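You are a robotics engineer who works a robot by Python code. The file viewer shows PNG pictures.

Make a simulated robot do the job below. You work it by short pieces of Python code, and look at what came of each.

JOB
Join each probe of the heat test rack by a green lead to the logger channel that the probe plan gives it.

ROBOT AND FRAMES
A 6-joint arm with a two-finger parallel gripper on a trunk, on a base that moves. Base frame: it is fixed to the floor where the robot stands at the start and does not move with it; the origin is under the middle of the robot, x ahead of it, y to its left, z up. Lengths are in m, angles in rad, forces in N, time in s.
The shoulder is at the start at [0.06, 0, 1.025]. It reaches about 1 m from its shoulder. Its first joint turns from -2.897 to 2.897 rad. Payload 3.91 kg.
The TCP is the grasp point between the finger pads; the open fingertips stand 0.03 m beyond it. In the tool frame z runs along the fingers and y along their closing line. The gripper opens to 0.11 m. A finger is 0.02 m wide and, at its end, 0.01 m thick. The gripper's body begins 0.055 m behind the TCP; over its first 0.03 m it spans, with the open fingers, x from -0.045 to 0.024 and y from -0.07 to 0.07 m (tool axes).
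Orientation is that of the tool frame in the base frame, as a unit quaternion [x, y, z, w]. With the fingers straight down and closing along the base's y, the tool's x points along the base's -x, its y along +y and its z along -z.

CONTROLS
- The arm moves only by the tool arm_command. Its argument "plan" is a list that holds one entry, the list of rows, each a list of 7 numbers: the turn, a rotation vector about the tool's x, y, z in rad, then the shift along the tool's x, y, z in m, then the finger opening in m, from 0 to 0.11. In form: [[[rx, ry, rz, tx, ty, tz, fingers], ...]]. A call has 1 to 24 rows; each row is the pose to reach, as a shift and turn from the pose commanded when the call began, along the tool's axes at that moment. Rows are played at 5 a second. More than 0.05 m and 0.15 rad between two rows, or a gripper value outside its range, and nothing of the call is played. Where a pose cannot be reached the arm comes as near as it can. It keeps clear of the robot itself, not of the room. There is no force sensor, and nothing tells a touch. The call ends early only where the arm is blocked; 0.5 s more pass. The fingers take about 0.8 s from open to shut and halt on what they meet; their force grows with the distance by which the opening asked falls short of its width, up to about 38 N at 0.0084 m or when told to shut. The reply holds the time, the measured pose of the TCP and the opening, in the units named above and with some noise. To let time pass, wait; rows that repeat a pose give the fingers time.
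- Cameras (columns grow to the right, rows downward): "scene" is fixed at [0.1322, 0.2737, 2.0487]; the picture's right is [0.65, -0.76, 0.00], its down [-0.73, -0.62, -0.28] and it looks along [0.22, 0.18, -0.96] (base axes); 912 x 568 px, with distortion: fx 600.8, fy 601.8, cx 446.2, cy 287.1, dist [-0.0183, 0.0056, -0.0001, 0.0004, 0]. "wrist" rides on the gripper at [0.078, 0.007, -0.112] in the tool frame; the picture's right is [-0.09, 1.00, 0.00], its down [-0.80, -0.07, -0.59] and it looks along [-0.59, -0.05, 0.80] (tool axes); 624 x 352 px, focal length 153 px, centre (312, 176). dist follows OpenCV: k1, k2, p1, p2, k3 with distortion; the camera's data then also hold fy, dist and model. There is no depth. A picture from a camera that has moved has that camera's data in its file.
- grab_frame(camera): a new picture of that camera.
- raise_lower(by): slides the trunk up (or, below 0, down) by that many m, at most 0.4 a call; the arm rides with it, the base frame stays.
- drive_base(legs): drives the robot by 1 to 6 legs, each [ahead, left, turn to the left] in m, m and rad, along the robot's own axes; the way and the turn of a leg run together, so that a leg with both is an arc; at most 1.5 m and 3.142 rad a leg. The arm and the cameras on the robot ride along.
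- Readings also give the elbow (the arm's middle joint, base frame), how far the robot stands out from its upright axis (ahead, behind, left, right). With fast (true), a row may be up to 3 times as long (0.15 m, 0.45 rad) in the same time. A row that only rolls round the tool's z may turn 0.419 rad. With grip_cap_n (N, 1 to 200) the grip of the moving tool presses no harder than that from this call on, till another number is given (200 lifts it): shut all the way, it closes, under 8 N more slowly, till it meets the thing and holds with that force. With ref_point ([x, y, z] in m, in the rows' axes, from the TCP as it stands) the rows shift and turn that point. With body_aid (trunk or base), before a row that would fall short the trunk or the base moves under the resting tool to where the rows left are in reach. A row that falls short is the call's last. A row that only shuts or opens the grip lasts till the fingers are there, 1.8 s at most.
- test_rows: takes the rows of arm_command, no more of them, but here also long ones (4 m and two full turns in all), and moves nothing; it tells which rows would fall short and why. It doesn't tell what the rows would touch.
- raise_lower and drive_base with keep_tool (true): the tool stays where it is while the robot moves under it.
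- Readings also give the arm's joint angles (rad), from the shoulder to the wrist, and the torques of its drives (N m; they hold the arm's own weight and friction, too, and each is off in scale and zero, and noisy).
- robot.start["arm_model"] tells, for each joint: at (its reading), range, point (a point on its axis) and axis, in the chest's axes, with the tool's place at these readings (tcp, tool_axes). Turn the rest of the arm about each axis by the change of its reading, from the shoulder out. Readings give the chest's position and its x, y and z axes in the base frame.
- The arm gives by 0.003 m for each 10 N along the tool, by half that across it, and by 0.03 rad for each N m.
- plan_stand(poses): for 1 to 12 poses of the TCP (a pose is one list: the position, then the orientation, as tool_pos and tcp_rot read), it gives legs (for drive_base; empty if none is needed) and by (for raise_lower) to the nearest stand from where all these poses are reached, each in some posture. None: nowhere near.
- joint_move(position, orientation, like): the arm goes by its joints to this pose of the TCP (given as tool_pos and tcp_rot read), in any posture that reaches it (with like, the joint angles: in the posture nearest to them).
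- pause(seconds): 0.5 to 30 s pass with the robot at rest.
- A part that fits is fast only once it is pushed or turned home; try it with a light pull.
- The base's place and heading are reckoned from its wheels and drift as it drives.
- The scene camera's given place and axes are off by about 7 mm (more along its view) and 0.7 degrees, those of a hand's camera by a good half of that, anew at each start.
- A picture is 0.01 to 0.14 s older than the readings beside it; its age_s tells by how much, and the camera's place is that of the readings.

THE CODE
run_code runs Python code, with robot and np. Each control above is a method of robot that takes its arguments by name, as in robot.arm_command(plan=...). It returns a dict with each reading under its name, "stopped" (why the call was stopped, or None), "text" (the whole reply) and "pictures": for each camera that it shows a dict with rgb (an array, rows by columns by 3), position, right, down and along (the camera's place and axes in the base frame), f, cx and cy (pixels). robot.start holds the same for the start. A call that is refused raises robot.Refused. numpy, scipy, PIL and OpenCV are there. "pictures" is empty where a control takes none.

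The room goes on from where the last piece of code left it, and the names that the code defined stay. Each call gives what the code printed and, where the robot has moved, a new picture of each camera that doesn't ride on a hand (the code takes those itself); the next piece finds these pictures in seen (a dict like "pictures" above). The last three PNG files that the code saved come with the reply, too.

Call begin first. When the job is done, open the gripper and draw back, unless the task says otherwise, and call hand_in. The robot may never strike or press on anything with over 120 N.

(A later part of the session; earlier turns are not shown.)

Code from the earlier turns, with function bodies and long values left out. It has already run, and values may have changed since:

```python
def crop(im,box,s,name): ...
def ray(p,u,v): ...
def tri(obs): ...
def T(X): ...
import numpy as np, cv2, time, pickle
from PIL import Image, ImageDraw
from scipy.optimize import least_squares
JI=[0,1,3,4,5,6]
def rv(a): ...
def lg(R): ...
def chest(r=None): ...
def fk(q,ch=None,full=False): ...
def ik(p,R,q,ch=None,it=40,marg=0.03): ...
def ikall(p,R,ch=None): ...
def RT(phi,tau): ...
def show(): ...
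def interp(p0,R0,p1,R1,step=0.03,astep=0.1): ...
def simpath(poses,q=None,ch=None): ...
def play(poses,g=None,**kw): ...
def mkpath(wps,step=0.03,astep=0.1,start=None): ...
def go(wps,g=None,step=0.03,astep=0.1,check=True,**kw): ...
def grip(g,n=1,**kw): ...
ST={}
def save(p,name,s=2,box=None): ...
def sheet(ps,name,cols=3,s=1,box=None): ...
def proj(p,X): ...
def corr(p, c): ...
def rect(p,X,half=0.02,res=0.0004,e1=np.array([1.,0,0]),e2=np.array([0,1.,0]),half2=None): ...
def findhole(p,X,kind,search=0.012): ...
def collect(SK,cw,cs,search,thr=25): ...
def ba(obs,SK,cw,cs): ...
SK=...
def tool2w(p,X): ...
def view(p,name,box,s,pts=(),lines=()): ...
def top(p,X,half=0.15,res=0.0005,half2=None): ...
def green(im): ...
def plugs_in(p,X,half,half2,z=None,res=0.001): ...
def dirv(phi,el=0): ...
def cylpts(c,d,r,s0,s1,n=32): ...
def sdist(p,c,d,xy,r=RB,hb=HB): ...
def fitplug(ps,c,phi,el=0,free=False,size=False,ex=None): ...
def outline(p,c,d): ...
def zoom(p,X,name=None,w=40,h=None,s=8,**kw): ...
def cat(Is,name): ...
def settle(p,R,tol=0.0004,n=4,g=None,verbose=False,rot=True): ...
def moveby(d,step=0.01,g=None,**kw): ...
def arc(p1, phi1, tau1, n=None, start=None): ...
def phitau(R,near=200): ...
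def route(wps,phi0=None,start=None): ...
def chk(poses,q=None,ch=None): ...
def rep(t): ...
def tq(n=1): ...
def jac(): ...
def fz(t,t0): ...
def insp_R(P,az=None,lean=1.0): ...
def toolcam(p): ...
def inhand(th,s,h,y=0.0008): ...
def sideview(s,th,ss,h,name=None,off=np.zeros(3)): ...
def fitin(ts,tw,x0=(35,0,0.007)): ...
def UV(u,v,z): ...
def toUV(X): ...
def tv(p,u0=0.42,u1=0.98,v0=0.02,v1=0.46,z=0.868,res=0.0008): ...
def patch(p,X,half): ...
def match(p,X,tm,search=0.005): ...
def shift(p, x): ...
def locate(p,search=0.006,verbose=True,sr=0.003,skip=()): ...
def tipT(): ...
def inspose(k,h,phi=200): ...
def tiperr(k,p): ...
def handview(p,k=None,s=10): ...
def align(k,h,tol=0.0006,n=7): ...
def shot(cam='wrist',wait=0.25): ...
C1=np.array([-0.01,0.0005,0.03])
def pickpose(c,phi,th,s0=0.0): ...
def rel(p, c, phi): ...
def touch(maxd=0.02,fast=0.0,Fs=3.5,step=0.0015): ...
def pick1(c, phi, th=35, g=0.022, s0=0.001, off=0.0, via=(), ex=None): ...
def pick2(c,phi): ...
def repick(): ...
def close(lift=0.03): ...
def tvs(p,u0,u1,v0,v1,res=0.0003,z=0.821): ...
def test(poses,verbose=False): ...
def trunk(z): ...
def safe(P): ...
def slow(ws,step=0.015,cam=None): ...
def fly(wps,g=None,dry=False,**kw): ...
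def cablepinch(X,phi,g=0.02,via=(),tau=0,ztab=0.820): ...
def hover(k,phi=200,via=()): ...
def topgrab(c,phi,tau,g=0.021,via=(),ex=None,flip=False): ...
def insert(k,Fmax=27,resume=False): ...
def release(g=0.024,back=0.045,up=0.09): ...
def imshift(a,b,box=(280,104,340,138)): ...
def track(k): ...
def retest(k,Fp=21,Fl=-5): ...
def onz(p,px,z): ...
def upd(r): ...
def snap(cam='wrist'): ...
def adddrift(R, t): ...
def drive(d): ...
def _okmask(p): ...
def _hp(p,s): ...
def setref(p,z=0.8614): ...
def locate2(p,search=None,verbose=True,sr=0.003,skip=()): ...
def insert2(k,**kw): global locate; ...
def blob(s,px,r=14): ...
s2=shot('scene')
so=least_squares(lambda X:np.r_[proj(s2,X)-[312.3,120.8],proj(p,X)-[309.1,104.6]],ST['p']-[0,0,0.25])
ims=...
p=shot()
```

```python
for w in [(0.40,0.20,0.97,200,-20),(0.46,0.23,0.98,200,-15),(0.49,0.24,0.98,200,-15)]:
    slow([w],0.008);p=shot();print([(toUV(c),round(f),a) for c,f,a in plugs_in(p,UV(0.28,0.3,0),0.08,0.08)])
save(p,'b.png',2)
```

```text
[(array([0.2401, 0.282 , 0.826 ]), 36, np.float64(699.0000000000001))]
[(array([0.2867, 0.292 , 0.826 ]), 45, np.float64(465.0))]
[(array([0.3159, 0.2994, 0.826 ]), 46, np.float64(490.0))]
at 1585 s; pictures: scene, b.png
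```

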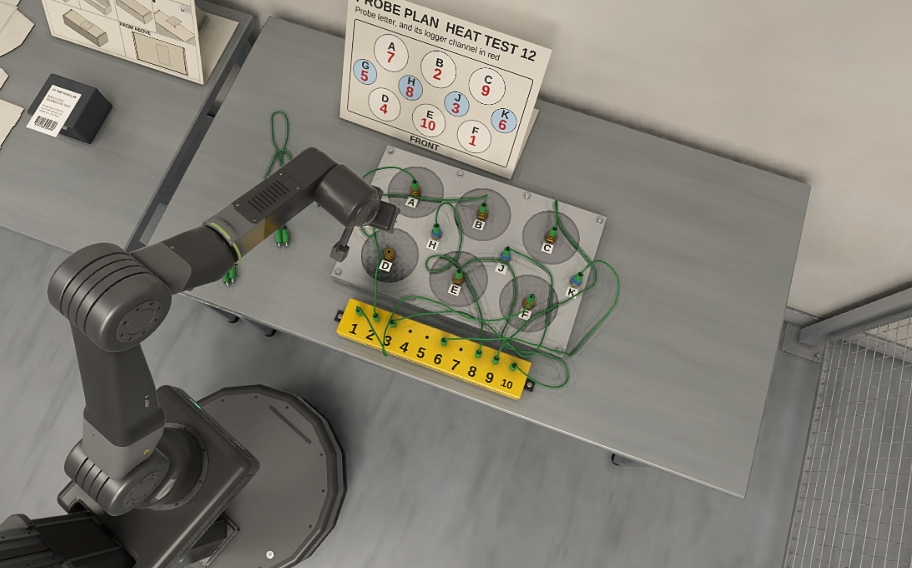

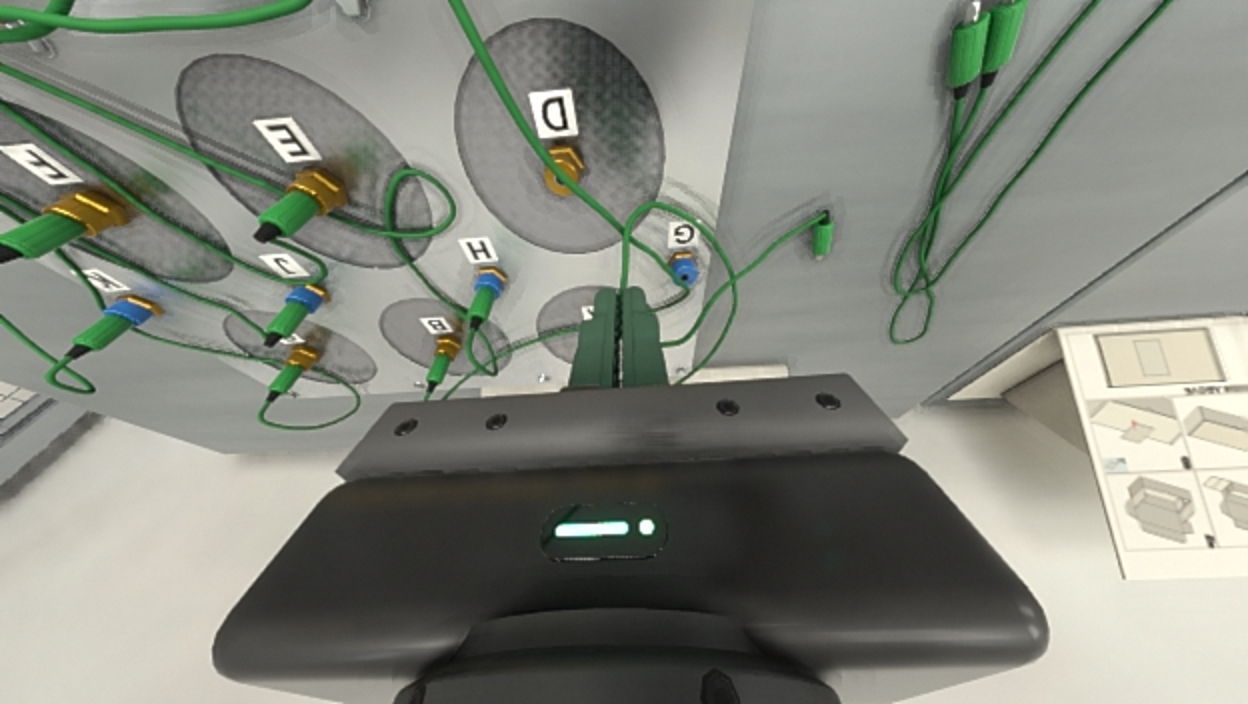

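```python
for w in [(0.40,0.15,0.97,200,-20),(0.385,0.10,0.92,200,-25),(0.38,0.075,0.90,200,-25)]:
    slow([w],0.008);p=shot();print([(toUV(c),round(f),a) for c,f,a in plugs_in(p,UV(0.32,0.3,0),0.08,0.07)])
save(p,'b.png',3,(162,20,462,200))
```

```text
[(array([0.2509, 0.2856, 0.826 ]), 39, np.float64(393.0))]
[(array([0.2445, 0.28  , 0.826 ]), 26, np.float64(306.0))]
[(array([0.2453, 0.283 , 0.826 ]), 32, np.float64(326.0))]
at 1592 s; pictures: scene, b.png
```

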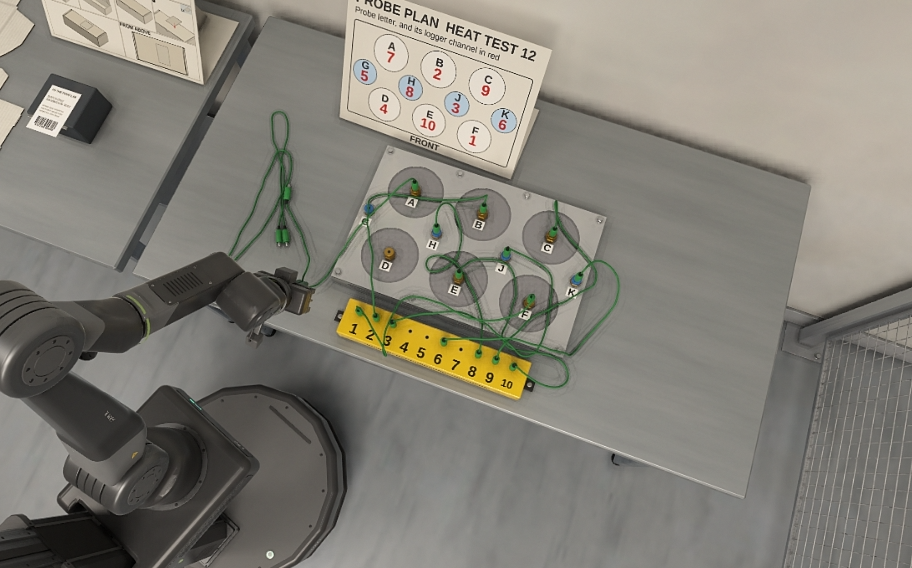

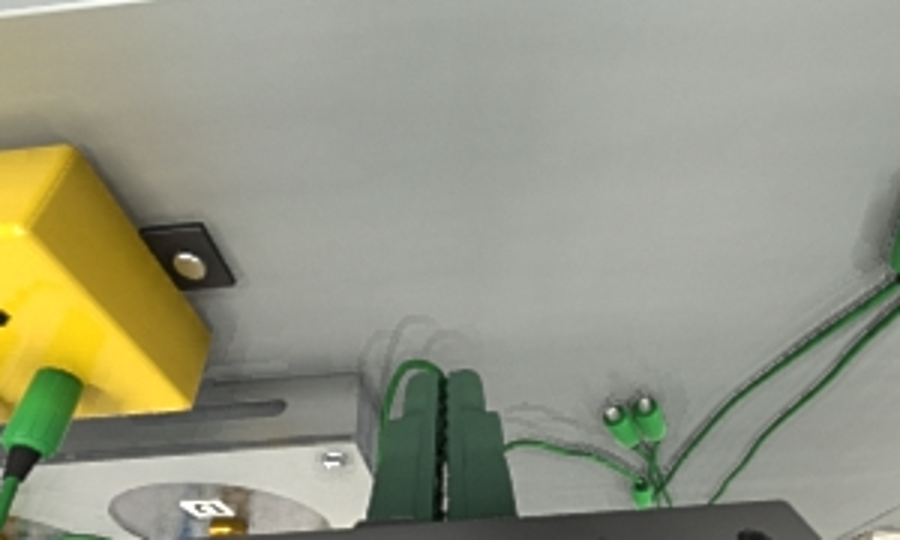

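```python
slow([(0.375,0.085,0.868,200,-10)],0.008);grip(0.03,4);moveby([0,0,0.07],step=0.015)
fly([(UV(0.31,0.20,0.98),200,-5)]);p=shot();save(p,'b.png',2)
print([(toUV(c),round(f),a) for c,f,a in plugs_in(p,UV(0.30,0.3,0),0.09,0.07)])
Image.fromarray(tv(p,0.18,0.44,0.12,0.40,0.822,0.0003)).save('a.png')
```

```text
[(array([0.2405, 0.2816, 0.826 ]), 46, np.float64(653.0))]
at 1599 s; pictures: scene, b.png, a.png
```

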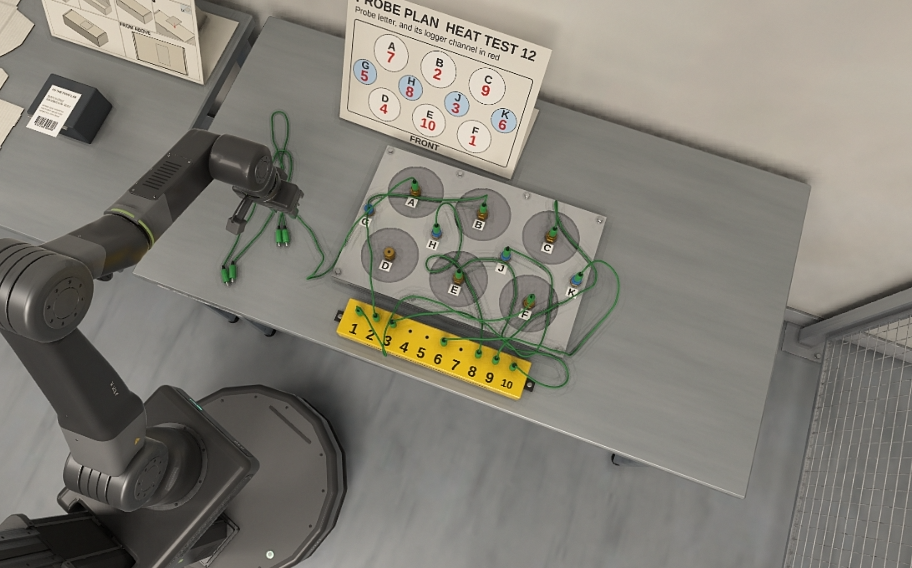

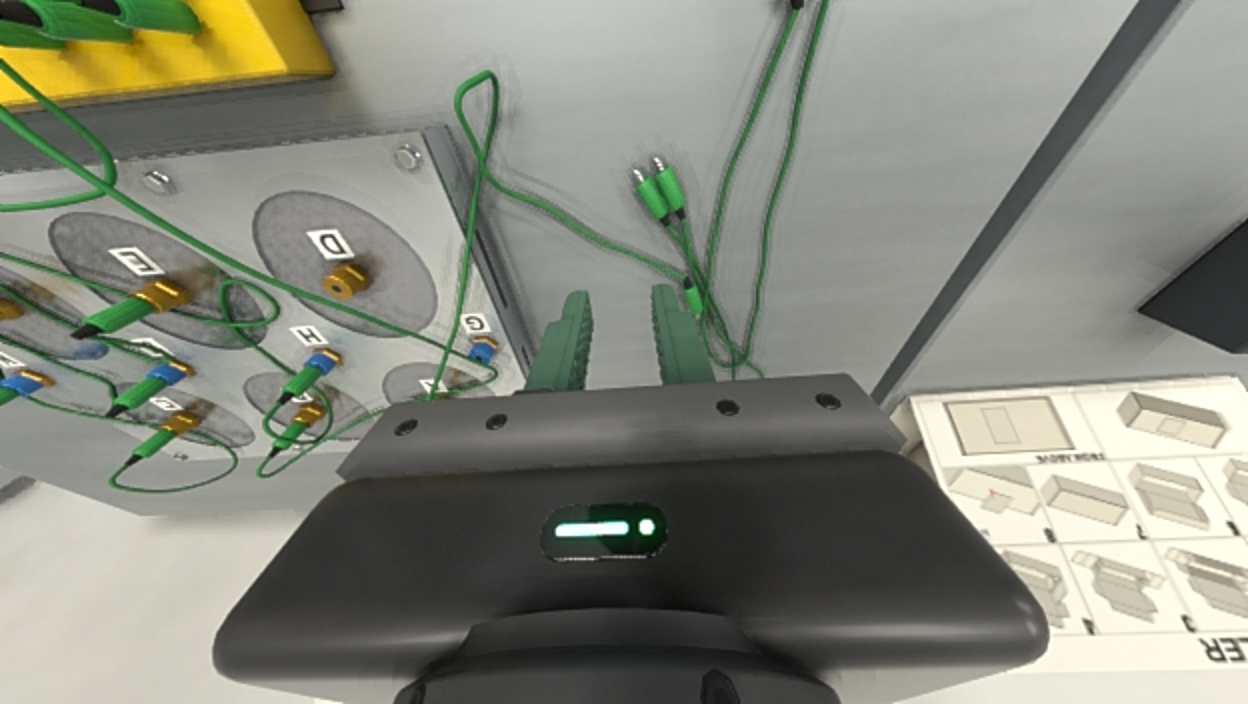

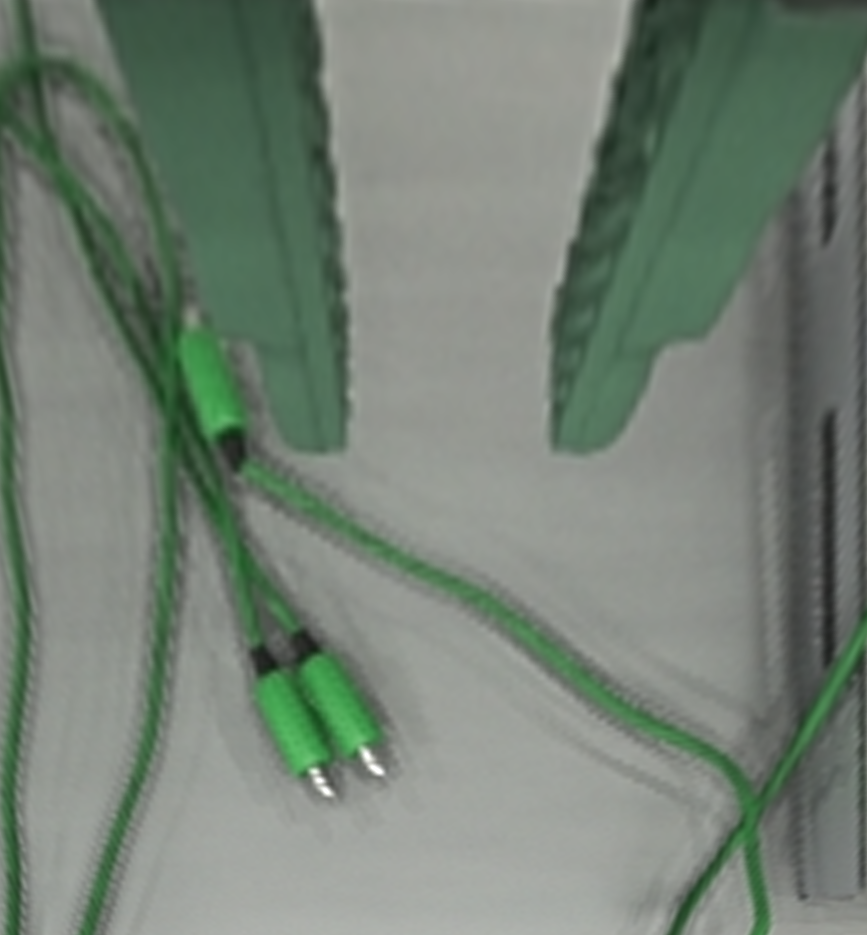

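```python
Xp=UV(0.293,0.2362,0.8278);pk,Rk=pickpose(Xp,80,65)
fly([(UV(0.31,0.22,0.97),130,10),(pk+[0,0,0.06],80,25),(pk+[0,0,0.025],80,25)],g=0.018)
p=shot();d=pk-p['tp'];d[2]=0;print(d*1000);moveby(d+[0,0,-0.009],step=0.005)
p=shot();c1=p['tp']+p['tR']@C1;print(toUV(c1));X=c1*[1,1,0]+[0,0,0.824]
L=[np.array([X-0.01*dirv(80),X+0.01*dirv(80)]),np.array([X-0.009*dirv(170),X+0.009*dirv(170)])]
view(p,'a.png',(252,70,372,200),7,lines=L)
```

```text
[-0.0358 -2.9715  0.    ]
[0.2927 0.2366 0.8347]
at 1606 s; pictures: scene, a.png
```

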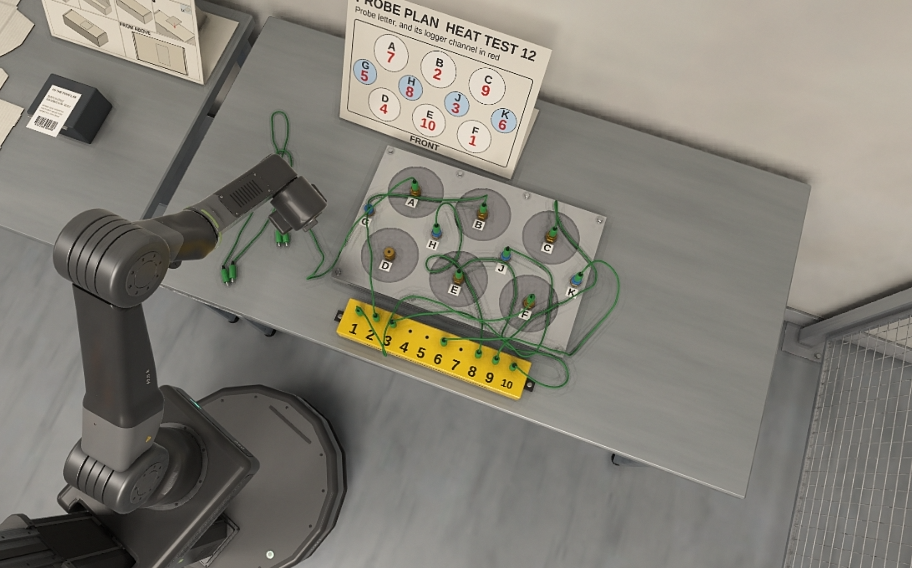

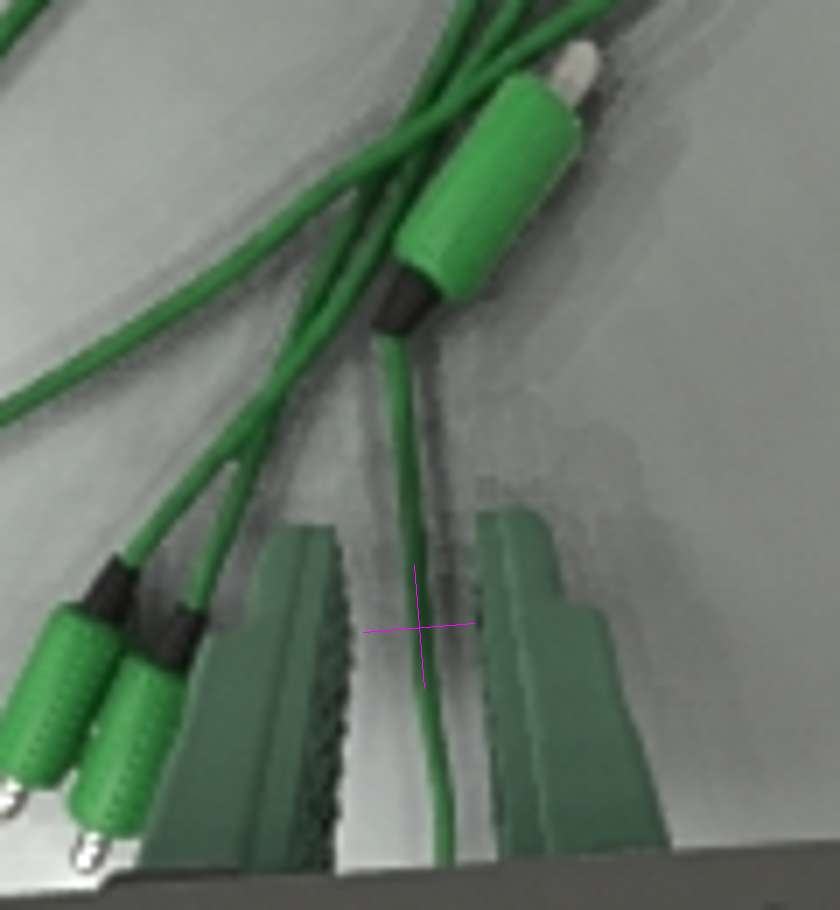

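```python
moveby([0,0,-0.0128],step=0.004);grip(0.0,1);grip(0.0,2);print(ST['r']['width'],toUV(ST['p']+ST['R']@C1))
def c1to(u,v,z,phi,tau,step=0.008):
    R=RT(phi,tau);P=mkpath([(UV(u,v,z)-R@C1,R)],step=step,astep=0.06);safe(P);play(P);ST['phi']=phi
c1to(0.30,0.24,0.835,80,25);c1to(0.335,0.27,0.84,70,25);c1to(0.315,0.345,0.84,48,25);p0=shot()
c1to(0.315,0.345,0.825,48,25);c1to(0.327,0.322,0.824,48,25,0.005);p1=shot()
cat([view(q,None,(232,30,392,200),4) for q in (p0,p1)],'a.png')
```

```text
0.0015 [0.2956 0.235  0.8216]
at 1616 s; pictures: scene, a.png
```

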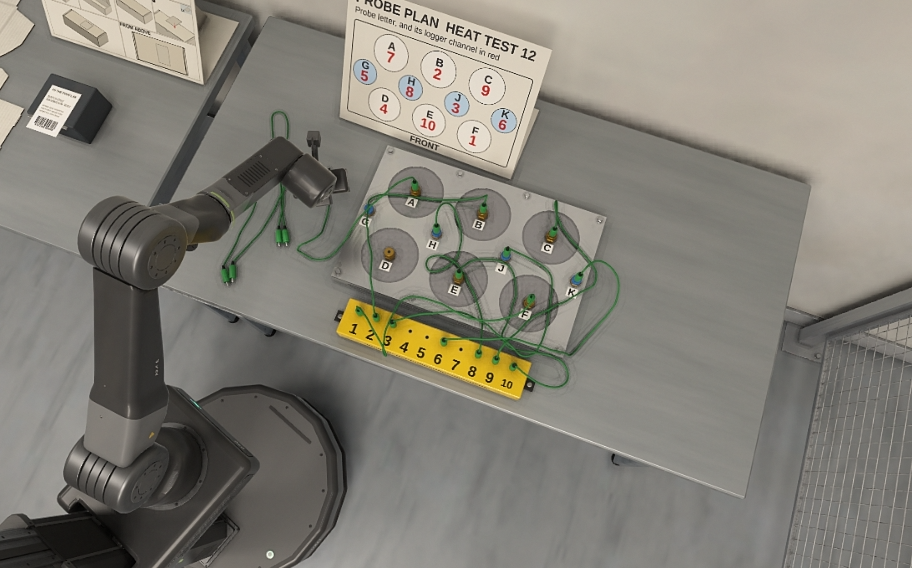

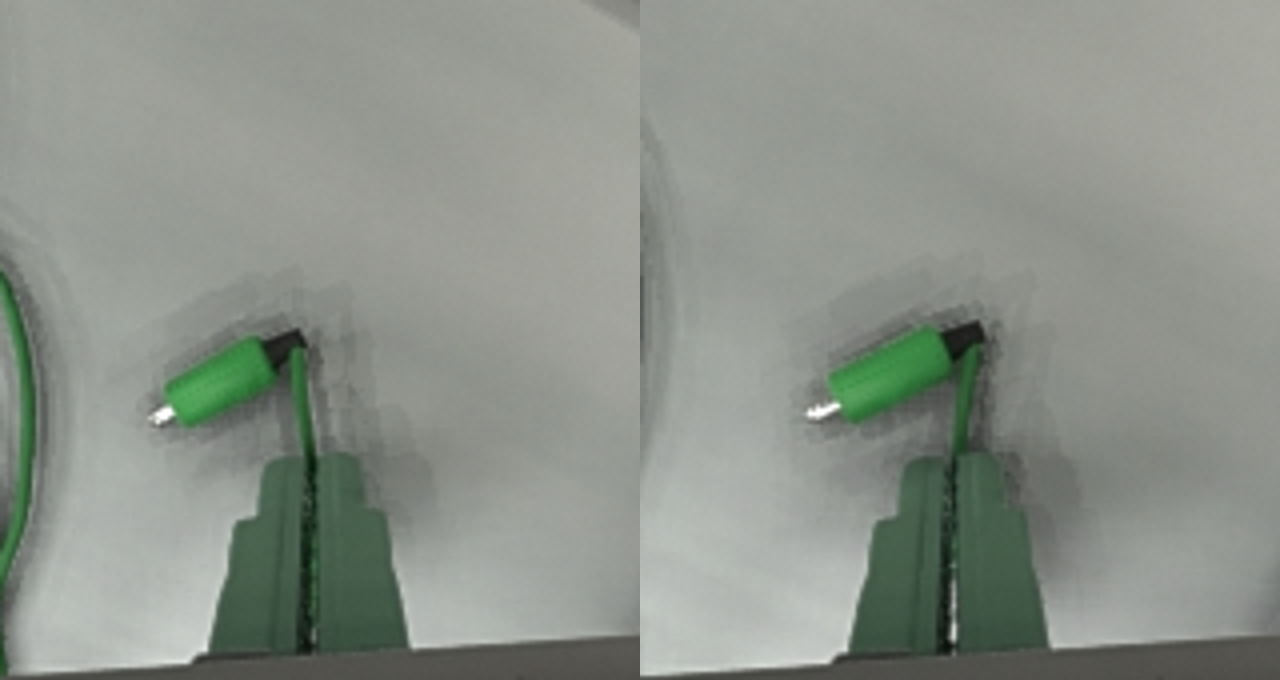

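```python
c1to(0.327,0.322,0.91,48,25);c1to(0.305,0.37,0.91,48,25);upd(robot.pause(seconds=3));p0=shot();s=shot('scene')
cat([view(p0,None,(232,30,392,200),4),zoom(s,UV(0.29,0.38,0.87),None,60,60,5)],'a.png')
```

```text
at 1624 s; pictures: scene, a.png
```

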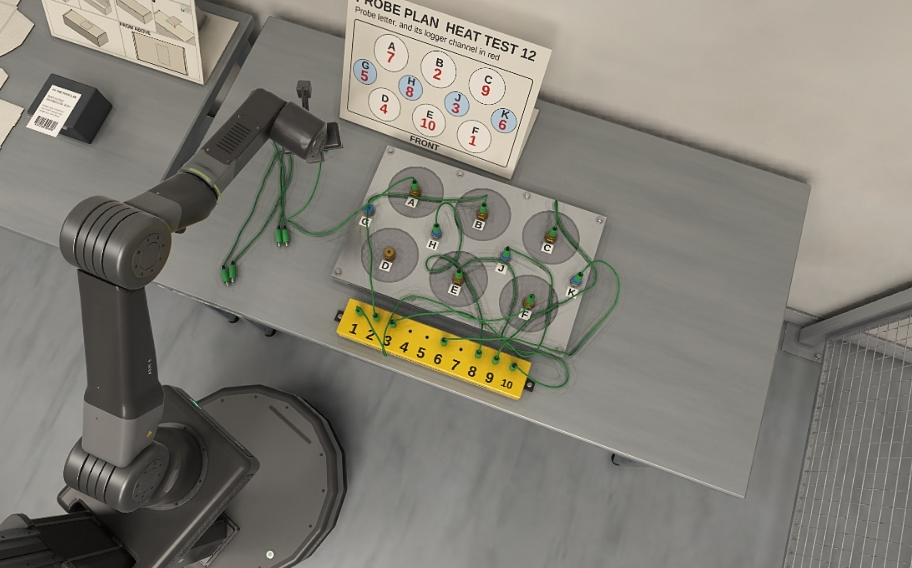

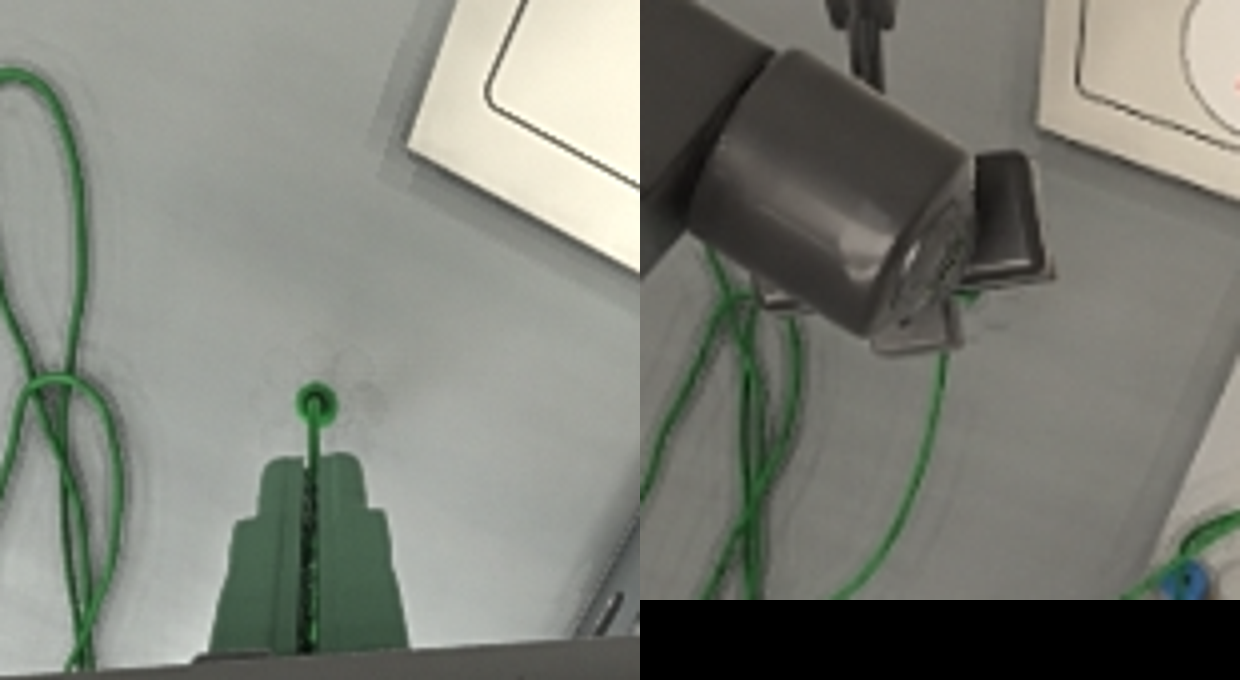

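```python
ims=[]
for w in [(0.315,0.352,0.897),(0.325,0.335,0.88),(0.334,0.319,0.853),(0.339,0.309,0.825)]:
    c1to(*w,48,25,0.005);ims.append(shot())
cat([view(q,None,(262,50,362,180),3.6) for q in ims],'a.png')
```

```text
at 1631 s; pictures: scene, a.png
```

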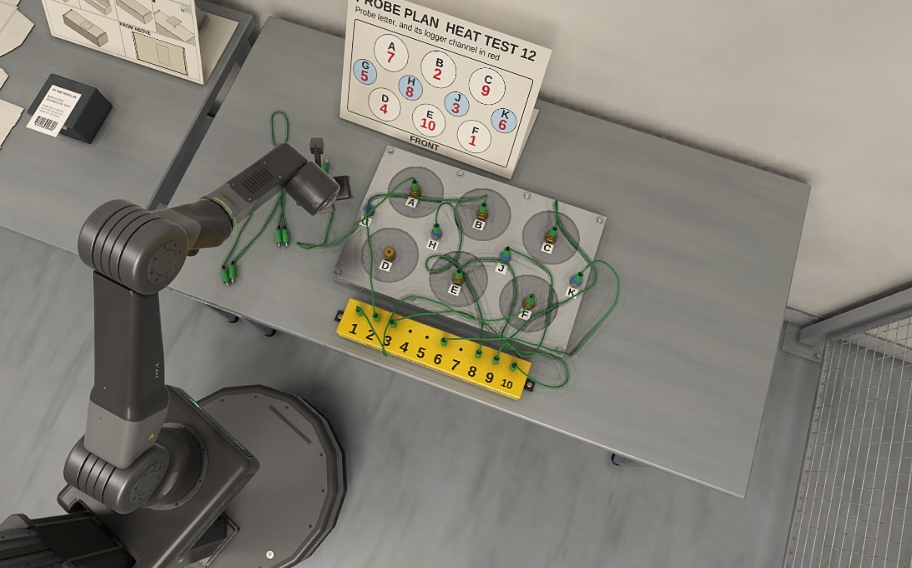

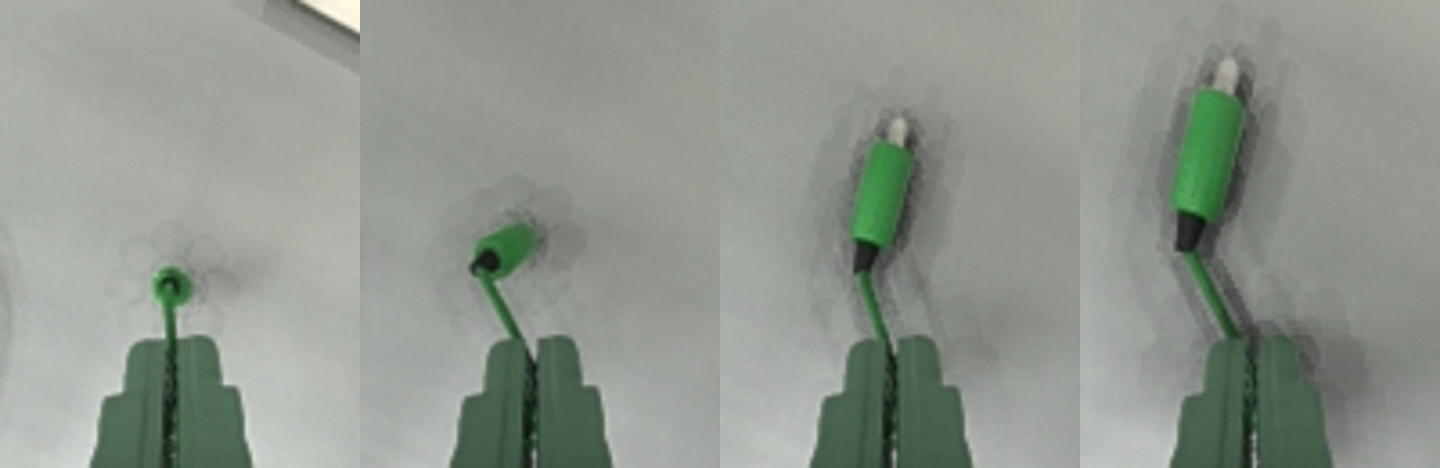

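```python
grip(0.022,4);moveby([0,0,0.06],step=0.012);upd(robot.pause(seconds=1.5));p=shot();save(p,'a.png',3,(162,20,462,200))
pl=plugs_in(p,UV(0.31,0.37,0),0.09,0.08);print([(toUV(c),round(f),a) for c,f,a in pl])
```

```text
[(array([0.2947, 0.3638, 0.826 ]), 27, np.float64(372.0))]
at 1635 s; pictures: scene, a.png
```

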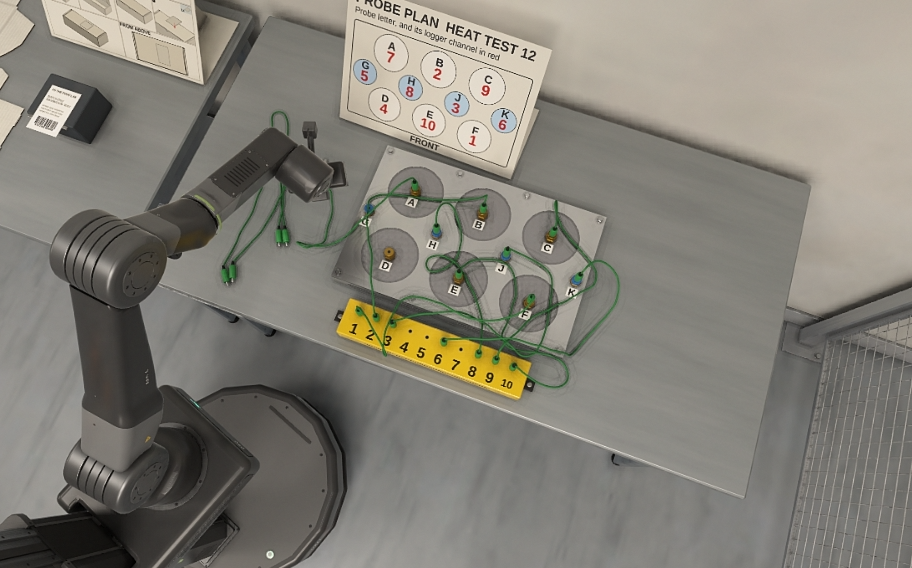

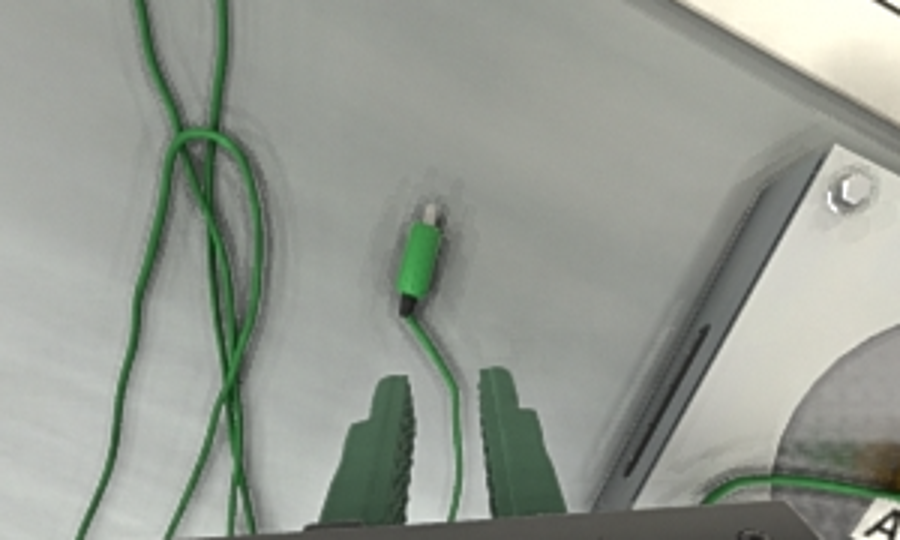

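```python
c,f,_,e=fitplug([p],pl[0][0],pl[0][1]);print(toUV(c),f,e,ST['q'][JI])
for z in (0.9,0.95,1.0,1.1):
    ch=chest();ch[0][2]=z
    print(z,[q[JI].round(2) for q in ikall(*pickpose(c,f,37),ch)])
pk,Rk=pickpose(c,f,37)
P,_=route([(pk+[0,0,0.07],f,53),(pk,f,53)]);chk(P)
```

```text
[0.2947 0.3643 0.826 ] 27.585035985452237 0.06790232293008383 [-0.232  0.827  1.216  0.356  0.766  2.316]
0.9 [array([-0.31,  0.8 ,  1.58, -0.7 , -0.21, -2.55]), array([-0.29,  0.77,  1.35,  0.97,  0.19,  2.06])]
0.95 [array([-0.33,  0.89,  1.57, -0.49, -0.27, -2.76]), array([-0.24,  0.85,  1.34,  1.38,  0.2 ,  1.62])]
1.0 [array([-0.33,  0.99,  1.55, -0.37, -0.33, -2.88]), array([-0.19,  0.95,  1.33,  1.78,  0.24,  1.18])]
1.1 [array([-0.14,  1.17,  1.32,  2.27,  0.36,  0.62])]
n=10 e=0.0000 jump=0.29 lowwrist=0.968 qend [-0.19  0.96  1.33  1.8   0.24  1.15] min|q6| 0.19 q5 0.42 1.8 q7 1.15 2.31
at 1635 s; pictures: none, as the robot has not moved
```

```python
trunk(1.05)
pick1(c,f,th=37,g=0.022)
```

```text
trunk 1.0462937171640296 q [-0.23   0.892  1.232  0.389  0.691  2.271]
  seen [0.4447 0.8869 0.826 ] 27.5 rms 0.09 moved [-1.4  0.2  0. ]
  touch [0.0, 0.2, -0.1, 3.0, 5.4] c1z 0.8203
  at touch: along,side,up [ 0.5 -2.   7.8] dphi 0.3 rms 0.15
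at 1646 s; pictures: scene, a.png
```

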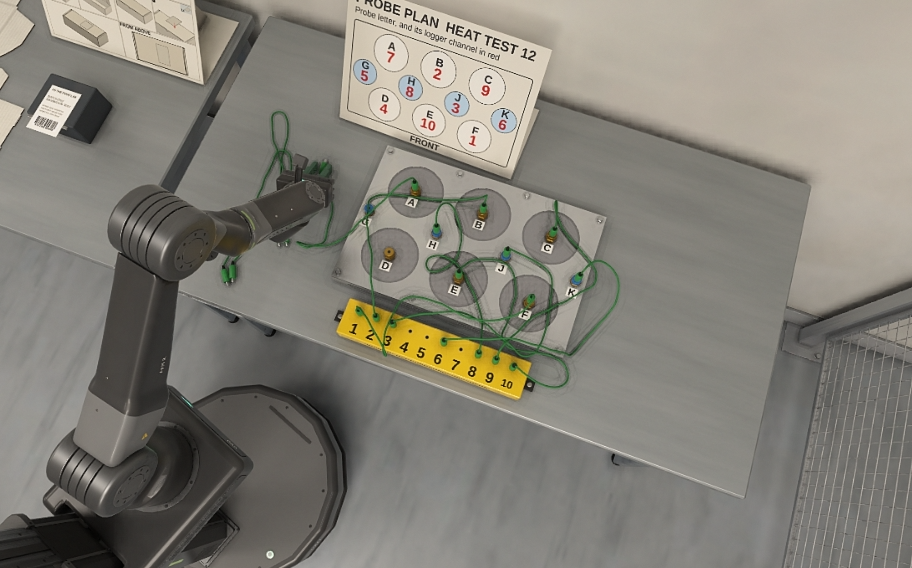

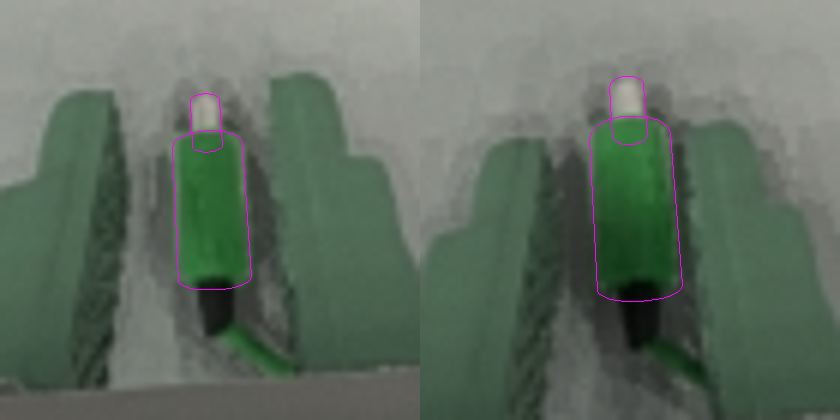

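```python
close()
fly([(UV(0.31,0.33,0.95),35,25),(UV(0.34,0.30,1.10),110,0)])
trunk(1.11)
fly([(UV(0.40,0.28,1.26),170,-20),(UV(0.47,0.27,1.38),180,-35)]);s1=shot('scene')
slow([(0.62,0.27,1.35,175,-37),(0.73,0.22,1.22,180,-35)],0.02);s=shot('scene');p=shot();save(p,'a.png',2)
```

```text
width 0.0124 0.0124 {'th': np.float64(36.87010331360799), 's': np.float64(0.0005479962666242586), 'h': 0.0078, 'y': 0.0005}
Traceback (most recent call last):
  File "code165", line 2, in <module>
    fly([(UV(0.31,0.33,0.95),35,25),(UV(0.34,0.30,1.10),110,0)])
    ~~~^^^^^^^^^^^^^^^^^^^^^^^^^^^^^^^^^^^^^^^^^^^^^^^^^^^^^^^^^
  File "code57", line 20, in fly
    safe(poses);play(poses,g,**kw);ST['phi']=f
    ~~~~^^^^^^^
  File "code57", line 8, in safe
    if e>2e-3 or j>0.6: raise RuntimeError(f'infeasible {e} {j} {qs[-1]}')
                        ^^^^^^^^^^^^^^^^^^^^^^^^^^^^^^^^^^^^^^^^^^^^^^^^^^
RuntimeError: infeasible 1.6472890402921585e-05 0.6620576502814048 [-0.3121  0.8066  0.      0.8319  0.0004  1.502   1.5323]
at 1648 s; pictures: scene, b.png
```

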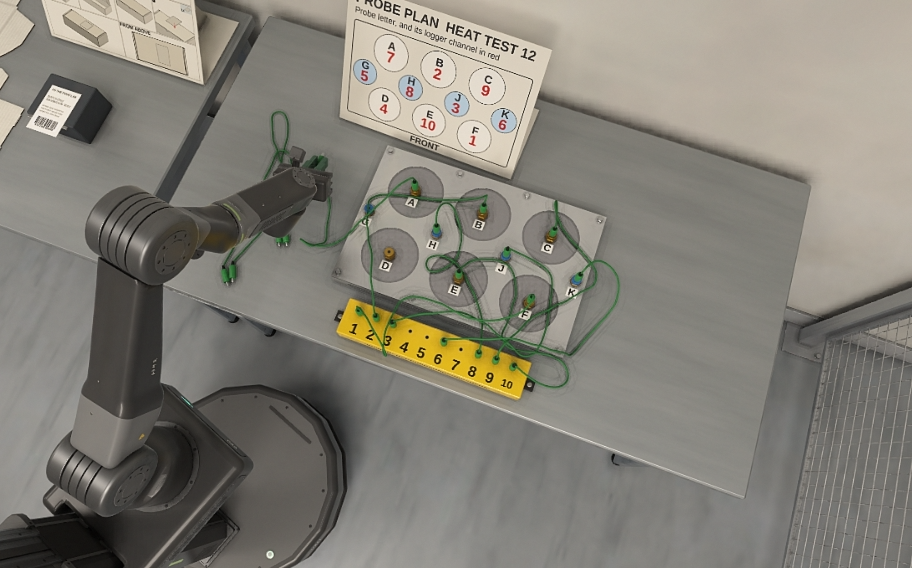

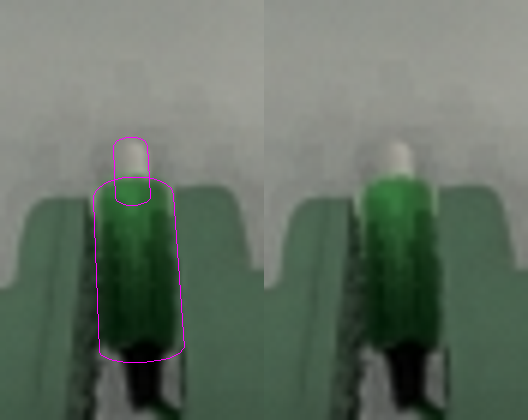

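```python
slow([(0.305,0.33,0.90,45,45),(0.31,0.33,0.95,55,25)],0.01)
fly([(UV(0.34,0.30,1.10),110,0)])
trunk(1.11)
fly([(UV(0.40,0.28,1.26),170,-20),(UV(0.47,0.27,1.38),180,-35)]);s1=shot('scene')
slow([(0.62,0.27,1.35,175,-37),(0.73,0.22,1.22,180,-35)],0.02);s=shot('scene');p=shot();save(p,'a.png',2)
```

```text
trunk 1.1113937171640296 q [-0.311  0.852  0.939  0.003  1.349  1.531]
at 1666 s; pictures: scene, a.png
```

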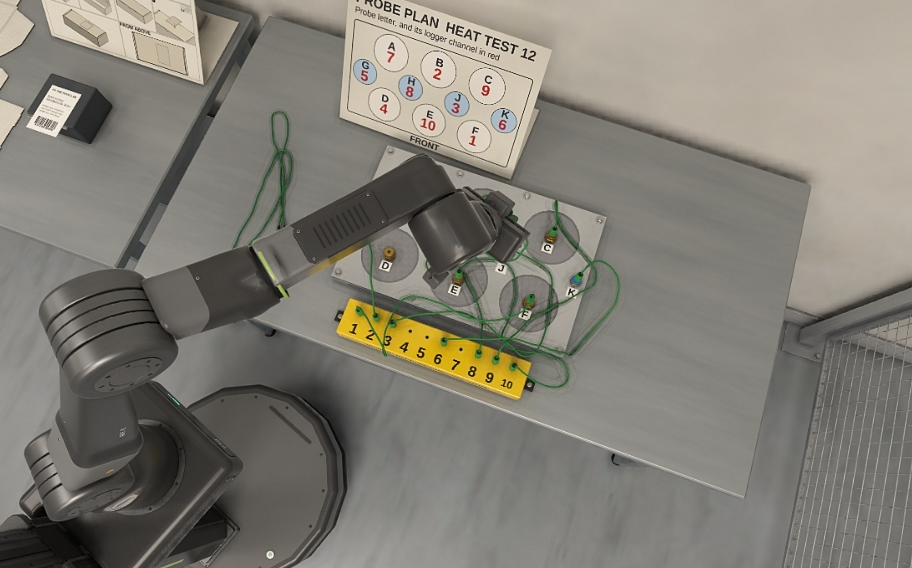

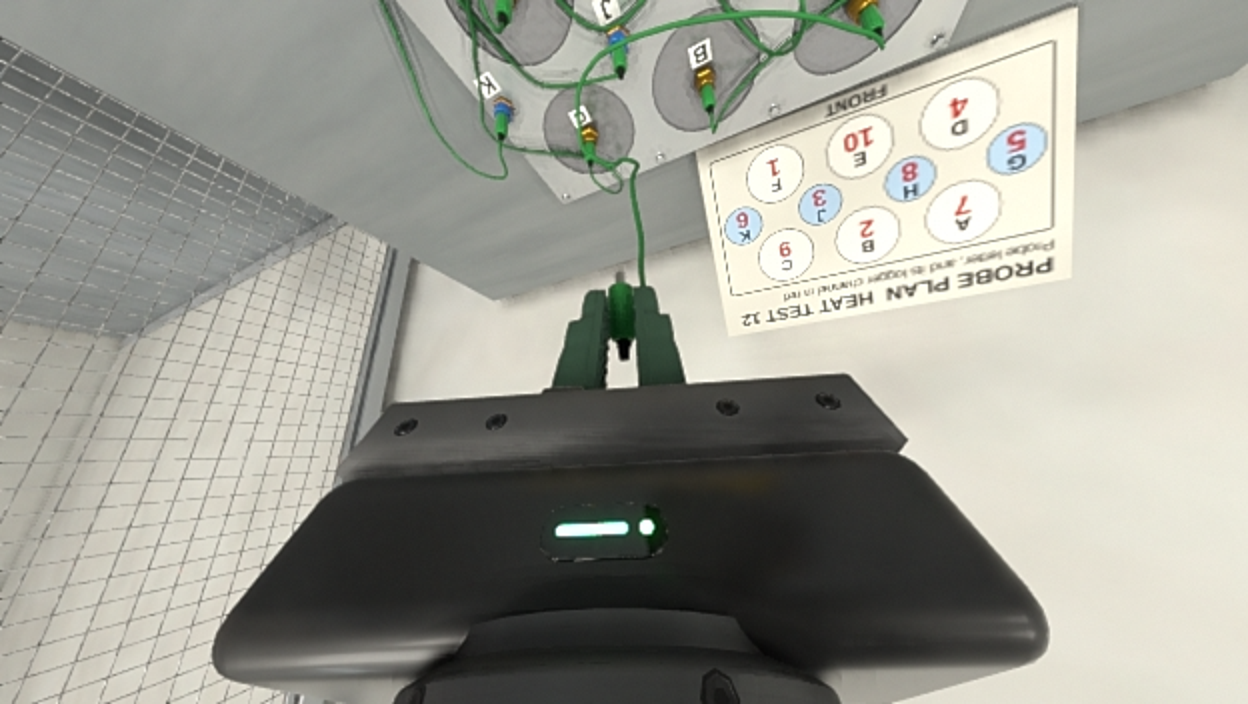

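```python
slow([(0.73,0.26,1.12,185,-35)],0.02);trunk(0.97)
slow([(0.73,0.24,1.04,195,-35),(0.724,0.09,1.02,200,-37)],0.02)
hover(7)
```

```text
trunk 0.9693937171640296 q [ 0.311  0.817  0.599  0.248  1.159 -0.431]
  loc n=13/13 med=0.08 corr(mm) [ 0.5  0.3 -1.1] rot [-0.4  0.2 -0.4] sd [0.07 0.05 0.09]
[-1.2034  0.0524 11.1178]
at 1676 s; pictures: scene, c.png
```

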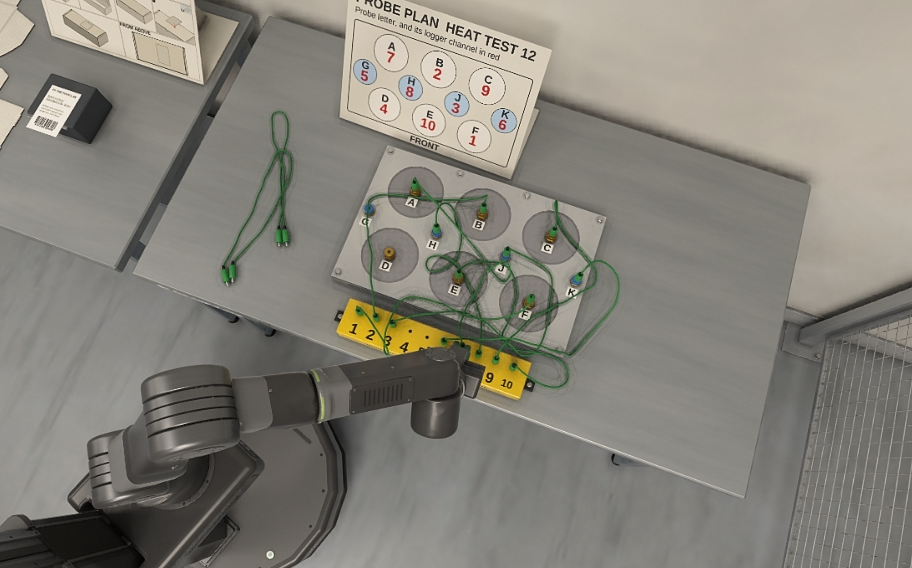

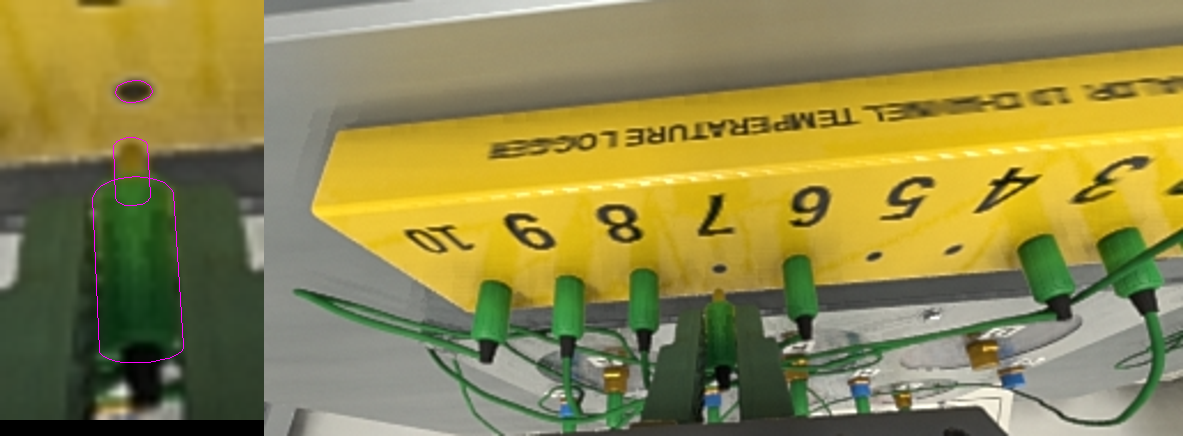

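```python
insert(7)
```

```text
loc n=13/13 med=0.07 corr(mm) [ 0.5  0.3 -1.1] rot [-0.4  0.2 -0.4] sd [0.07 0.05 0.09]
  align [-1.2  0.1 11.1]
  align [ 0.6 -0.4  3.1]
  align [ 0.3 -0.   3.8]
  push [(0.4, 0.1, 1.9, -0.2), (-0.5, -0.0, 0.3, 0.2), (-0.1, 0.4, -1.1, 3.6), (-0.1, 0.3, -2.4, 8.2), (-0.1, 0.4, -3.6, 8.5), (-0.1, 0.4, -4.4, 12.6), (-0.1, 0.4, -5.3, 14.1), (-0.1, 0.3, -7.7, 11.3), (-0.1, 0.4, -9.5, 14.5), (-0.1, 0.3, -9.5, 19.1)]
  pull [4.1, 2.1, -0.8, -6.3] tip [-0.1  0.3 -9.5]
at 1694 s; pictures: scene, c.png
```

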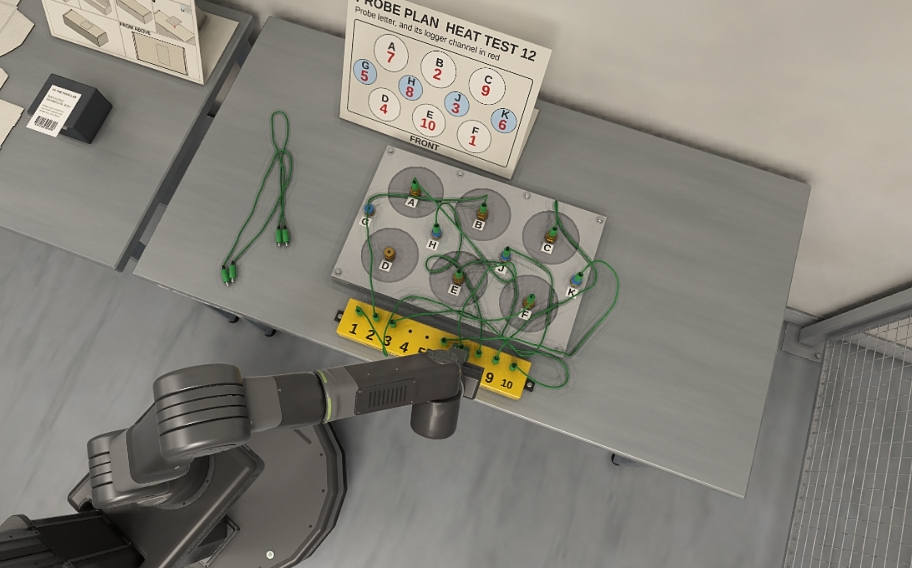

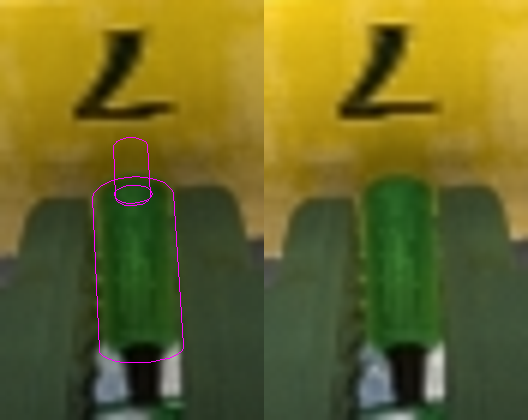

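```python
release(0.022)
fly([(UV(0.62,0.12,1.10),200,-20),(UV(0.44,0.27,1.0),180,-25)],g=0.05);pG=locate(shot());IG=zoom(pG,SK['G'],None,60,45,5)
fly([(UV(0.42,0.29,0.98),260,15)]);pG2=locate(shot());IG2=zoom(pG2,SK['G'],None,60,45,5)
cat([IG,IG2],'a.png')
fly([(UV(0.30,0.22,1.03),235,10),(UV(0.19,0.15,0.98),230,15)]);p=shot();save(p,'c.png',2)
```

```text
loc n=5/5 med=0.05 corr(mm) [-0.3 -0.9 -0.3] rot [-1.3 -0.5 -0.5] sd [0.26 0.19 0.36]
  loc n=4/4 med=0.02 corr(mm) [-0.5  0.6 -0.7] rot [0.1 0.  0.8] sd [0.29 0.2  0.47]
at 1709 s; pictures: scene, b.png, a.png, c.png
```

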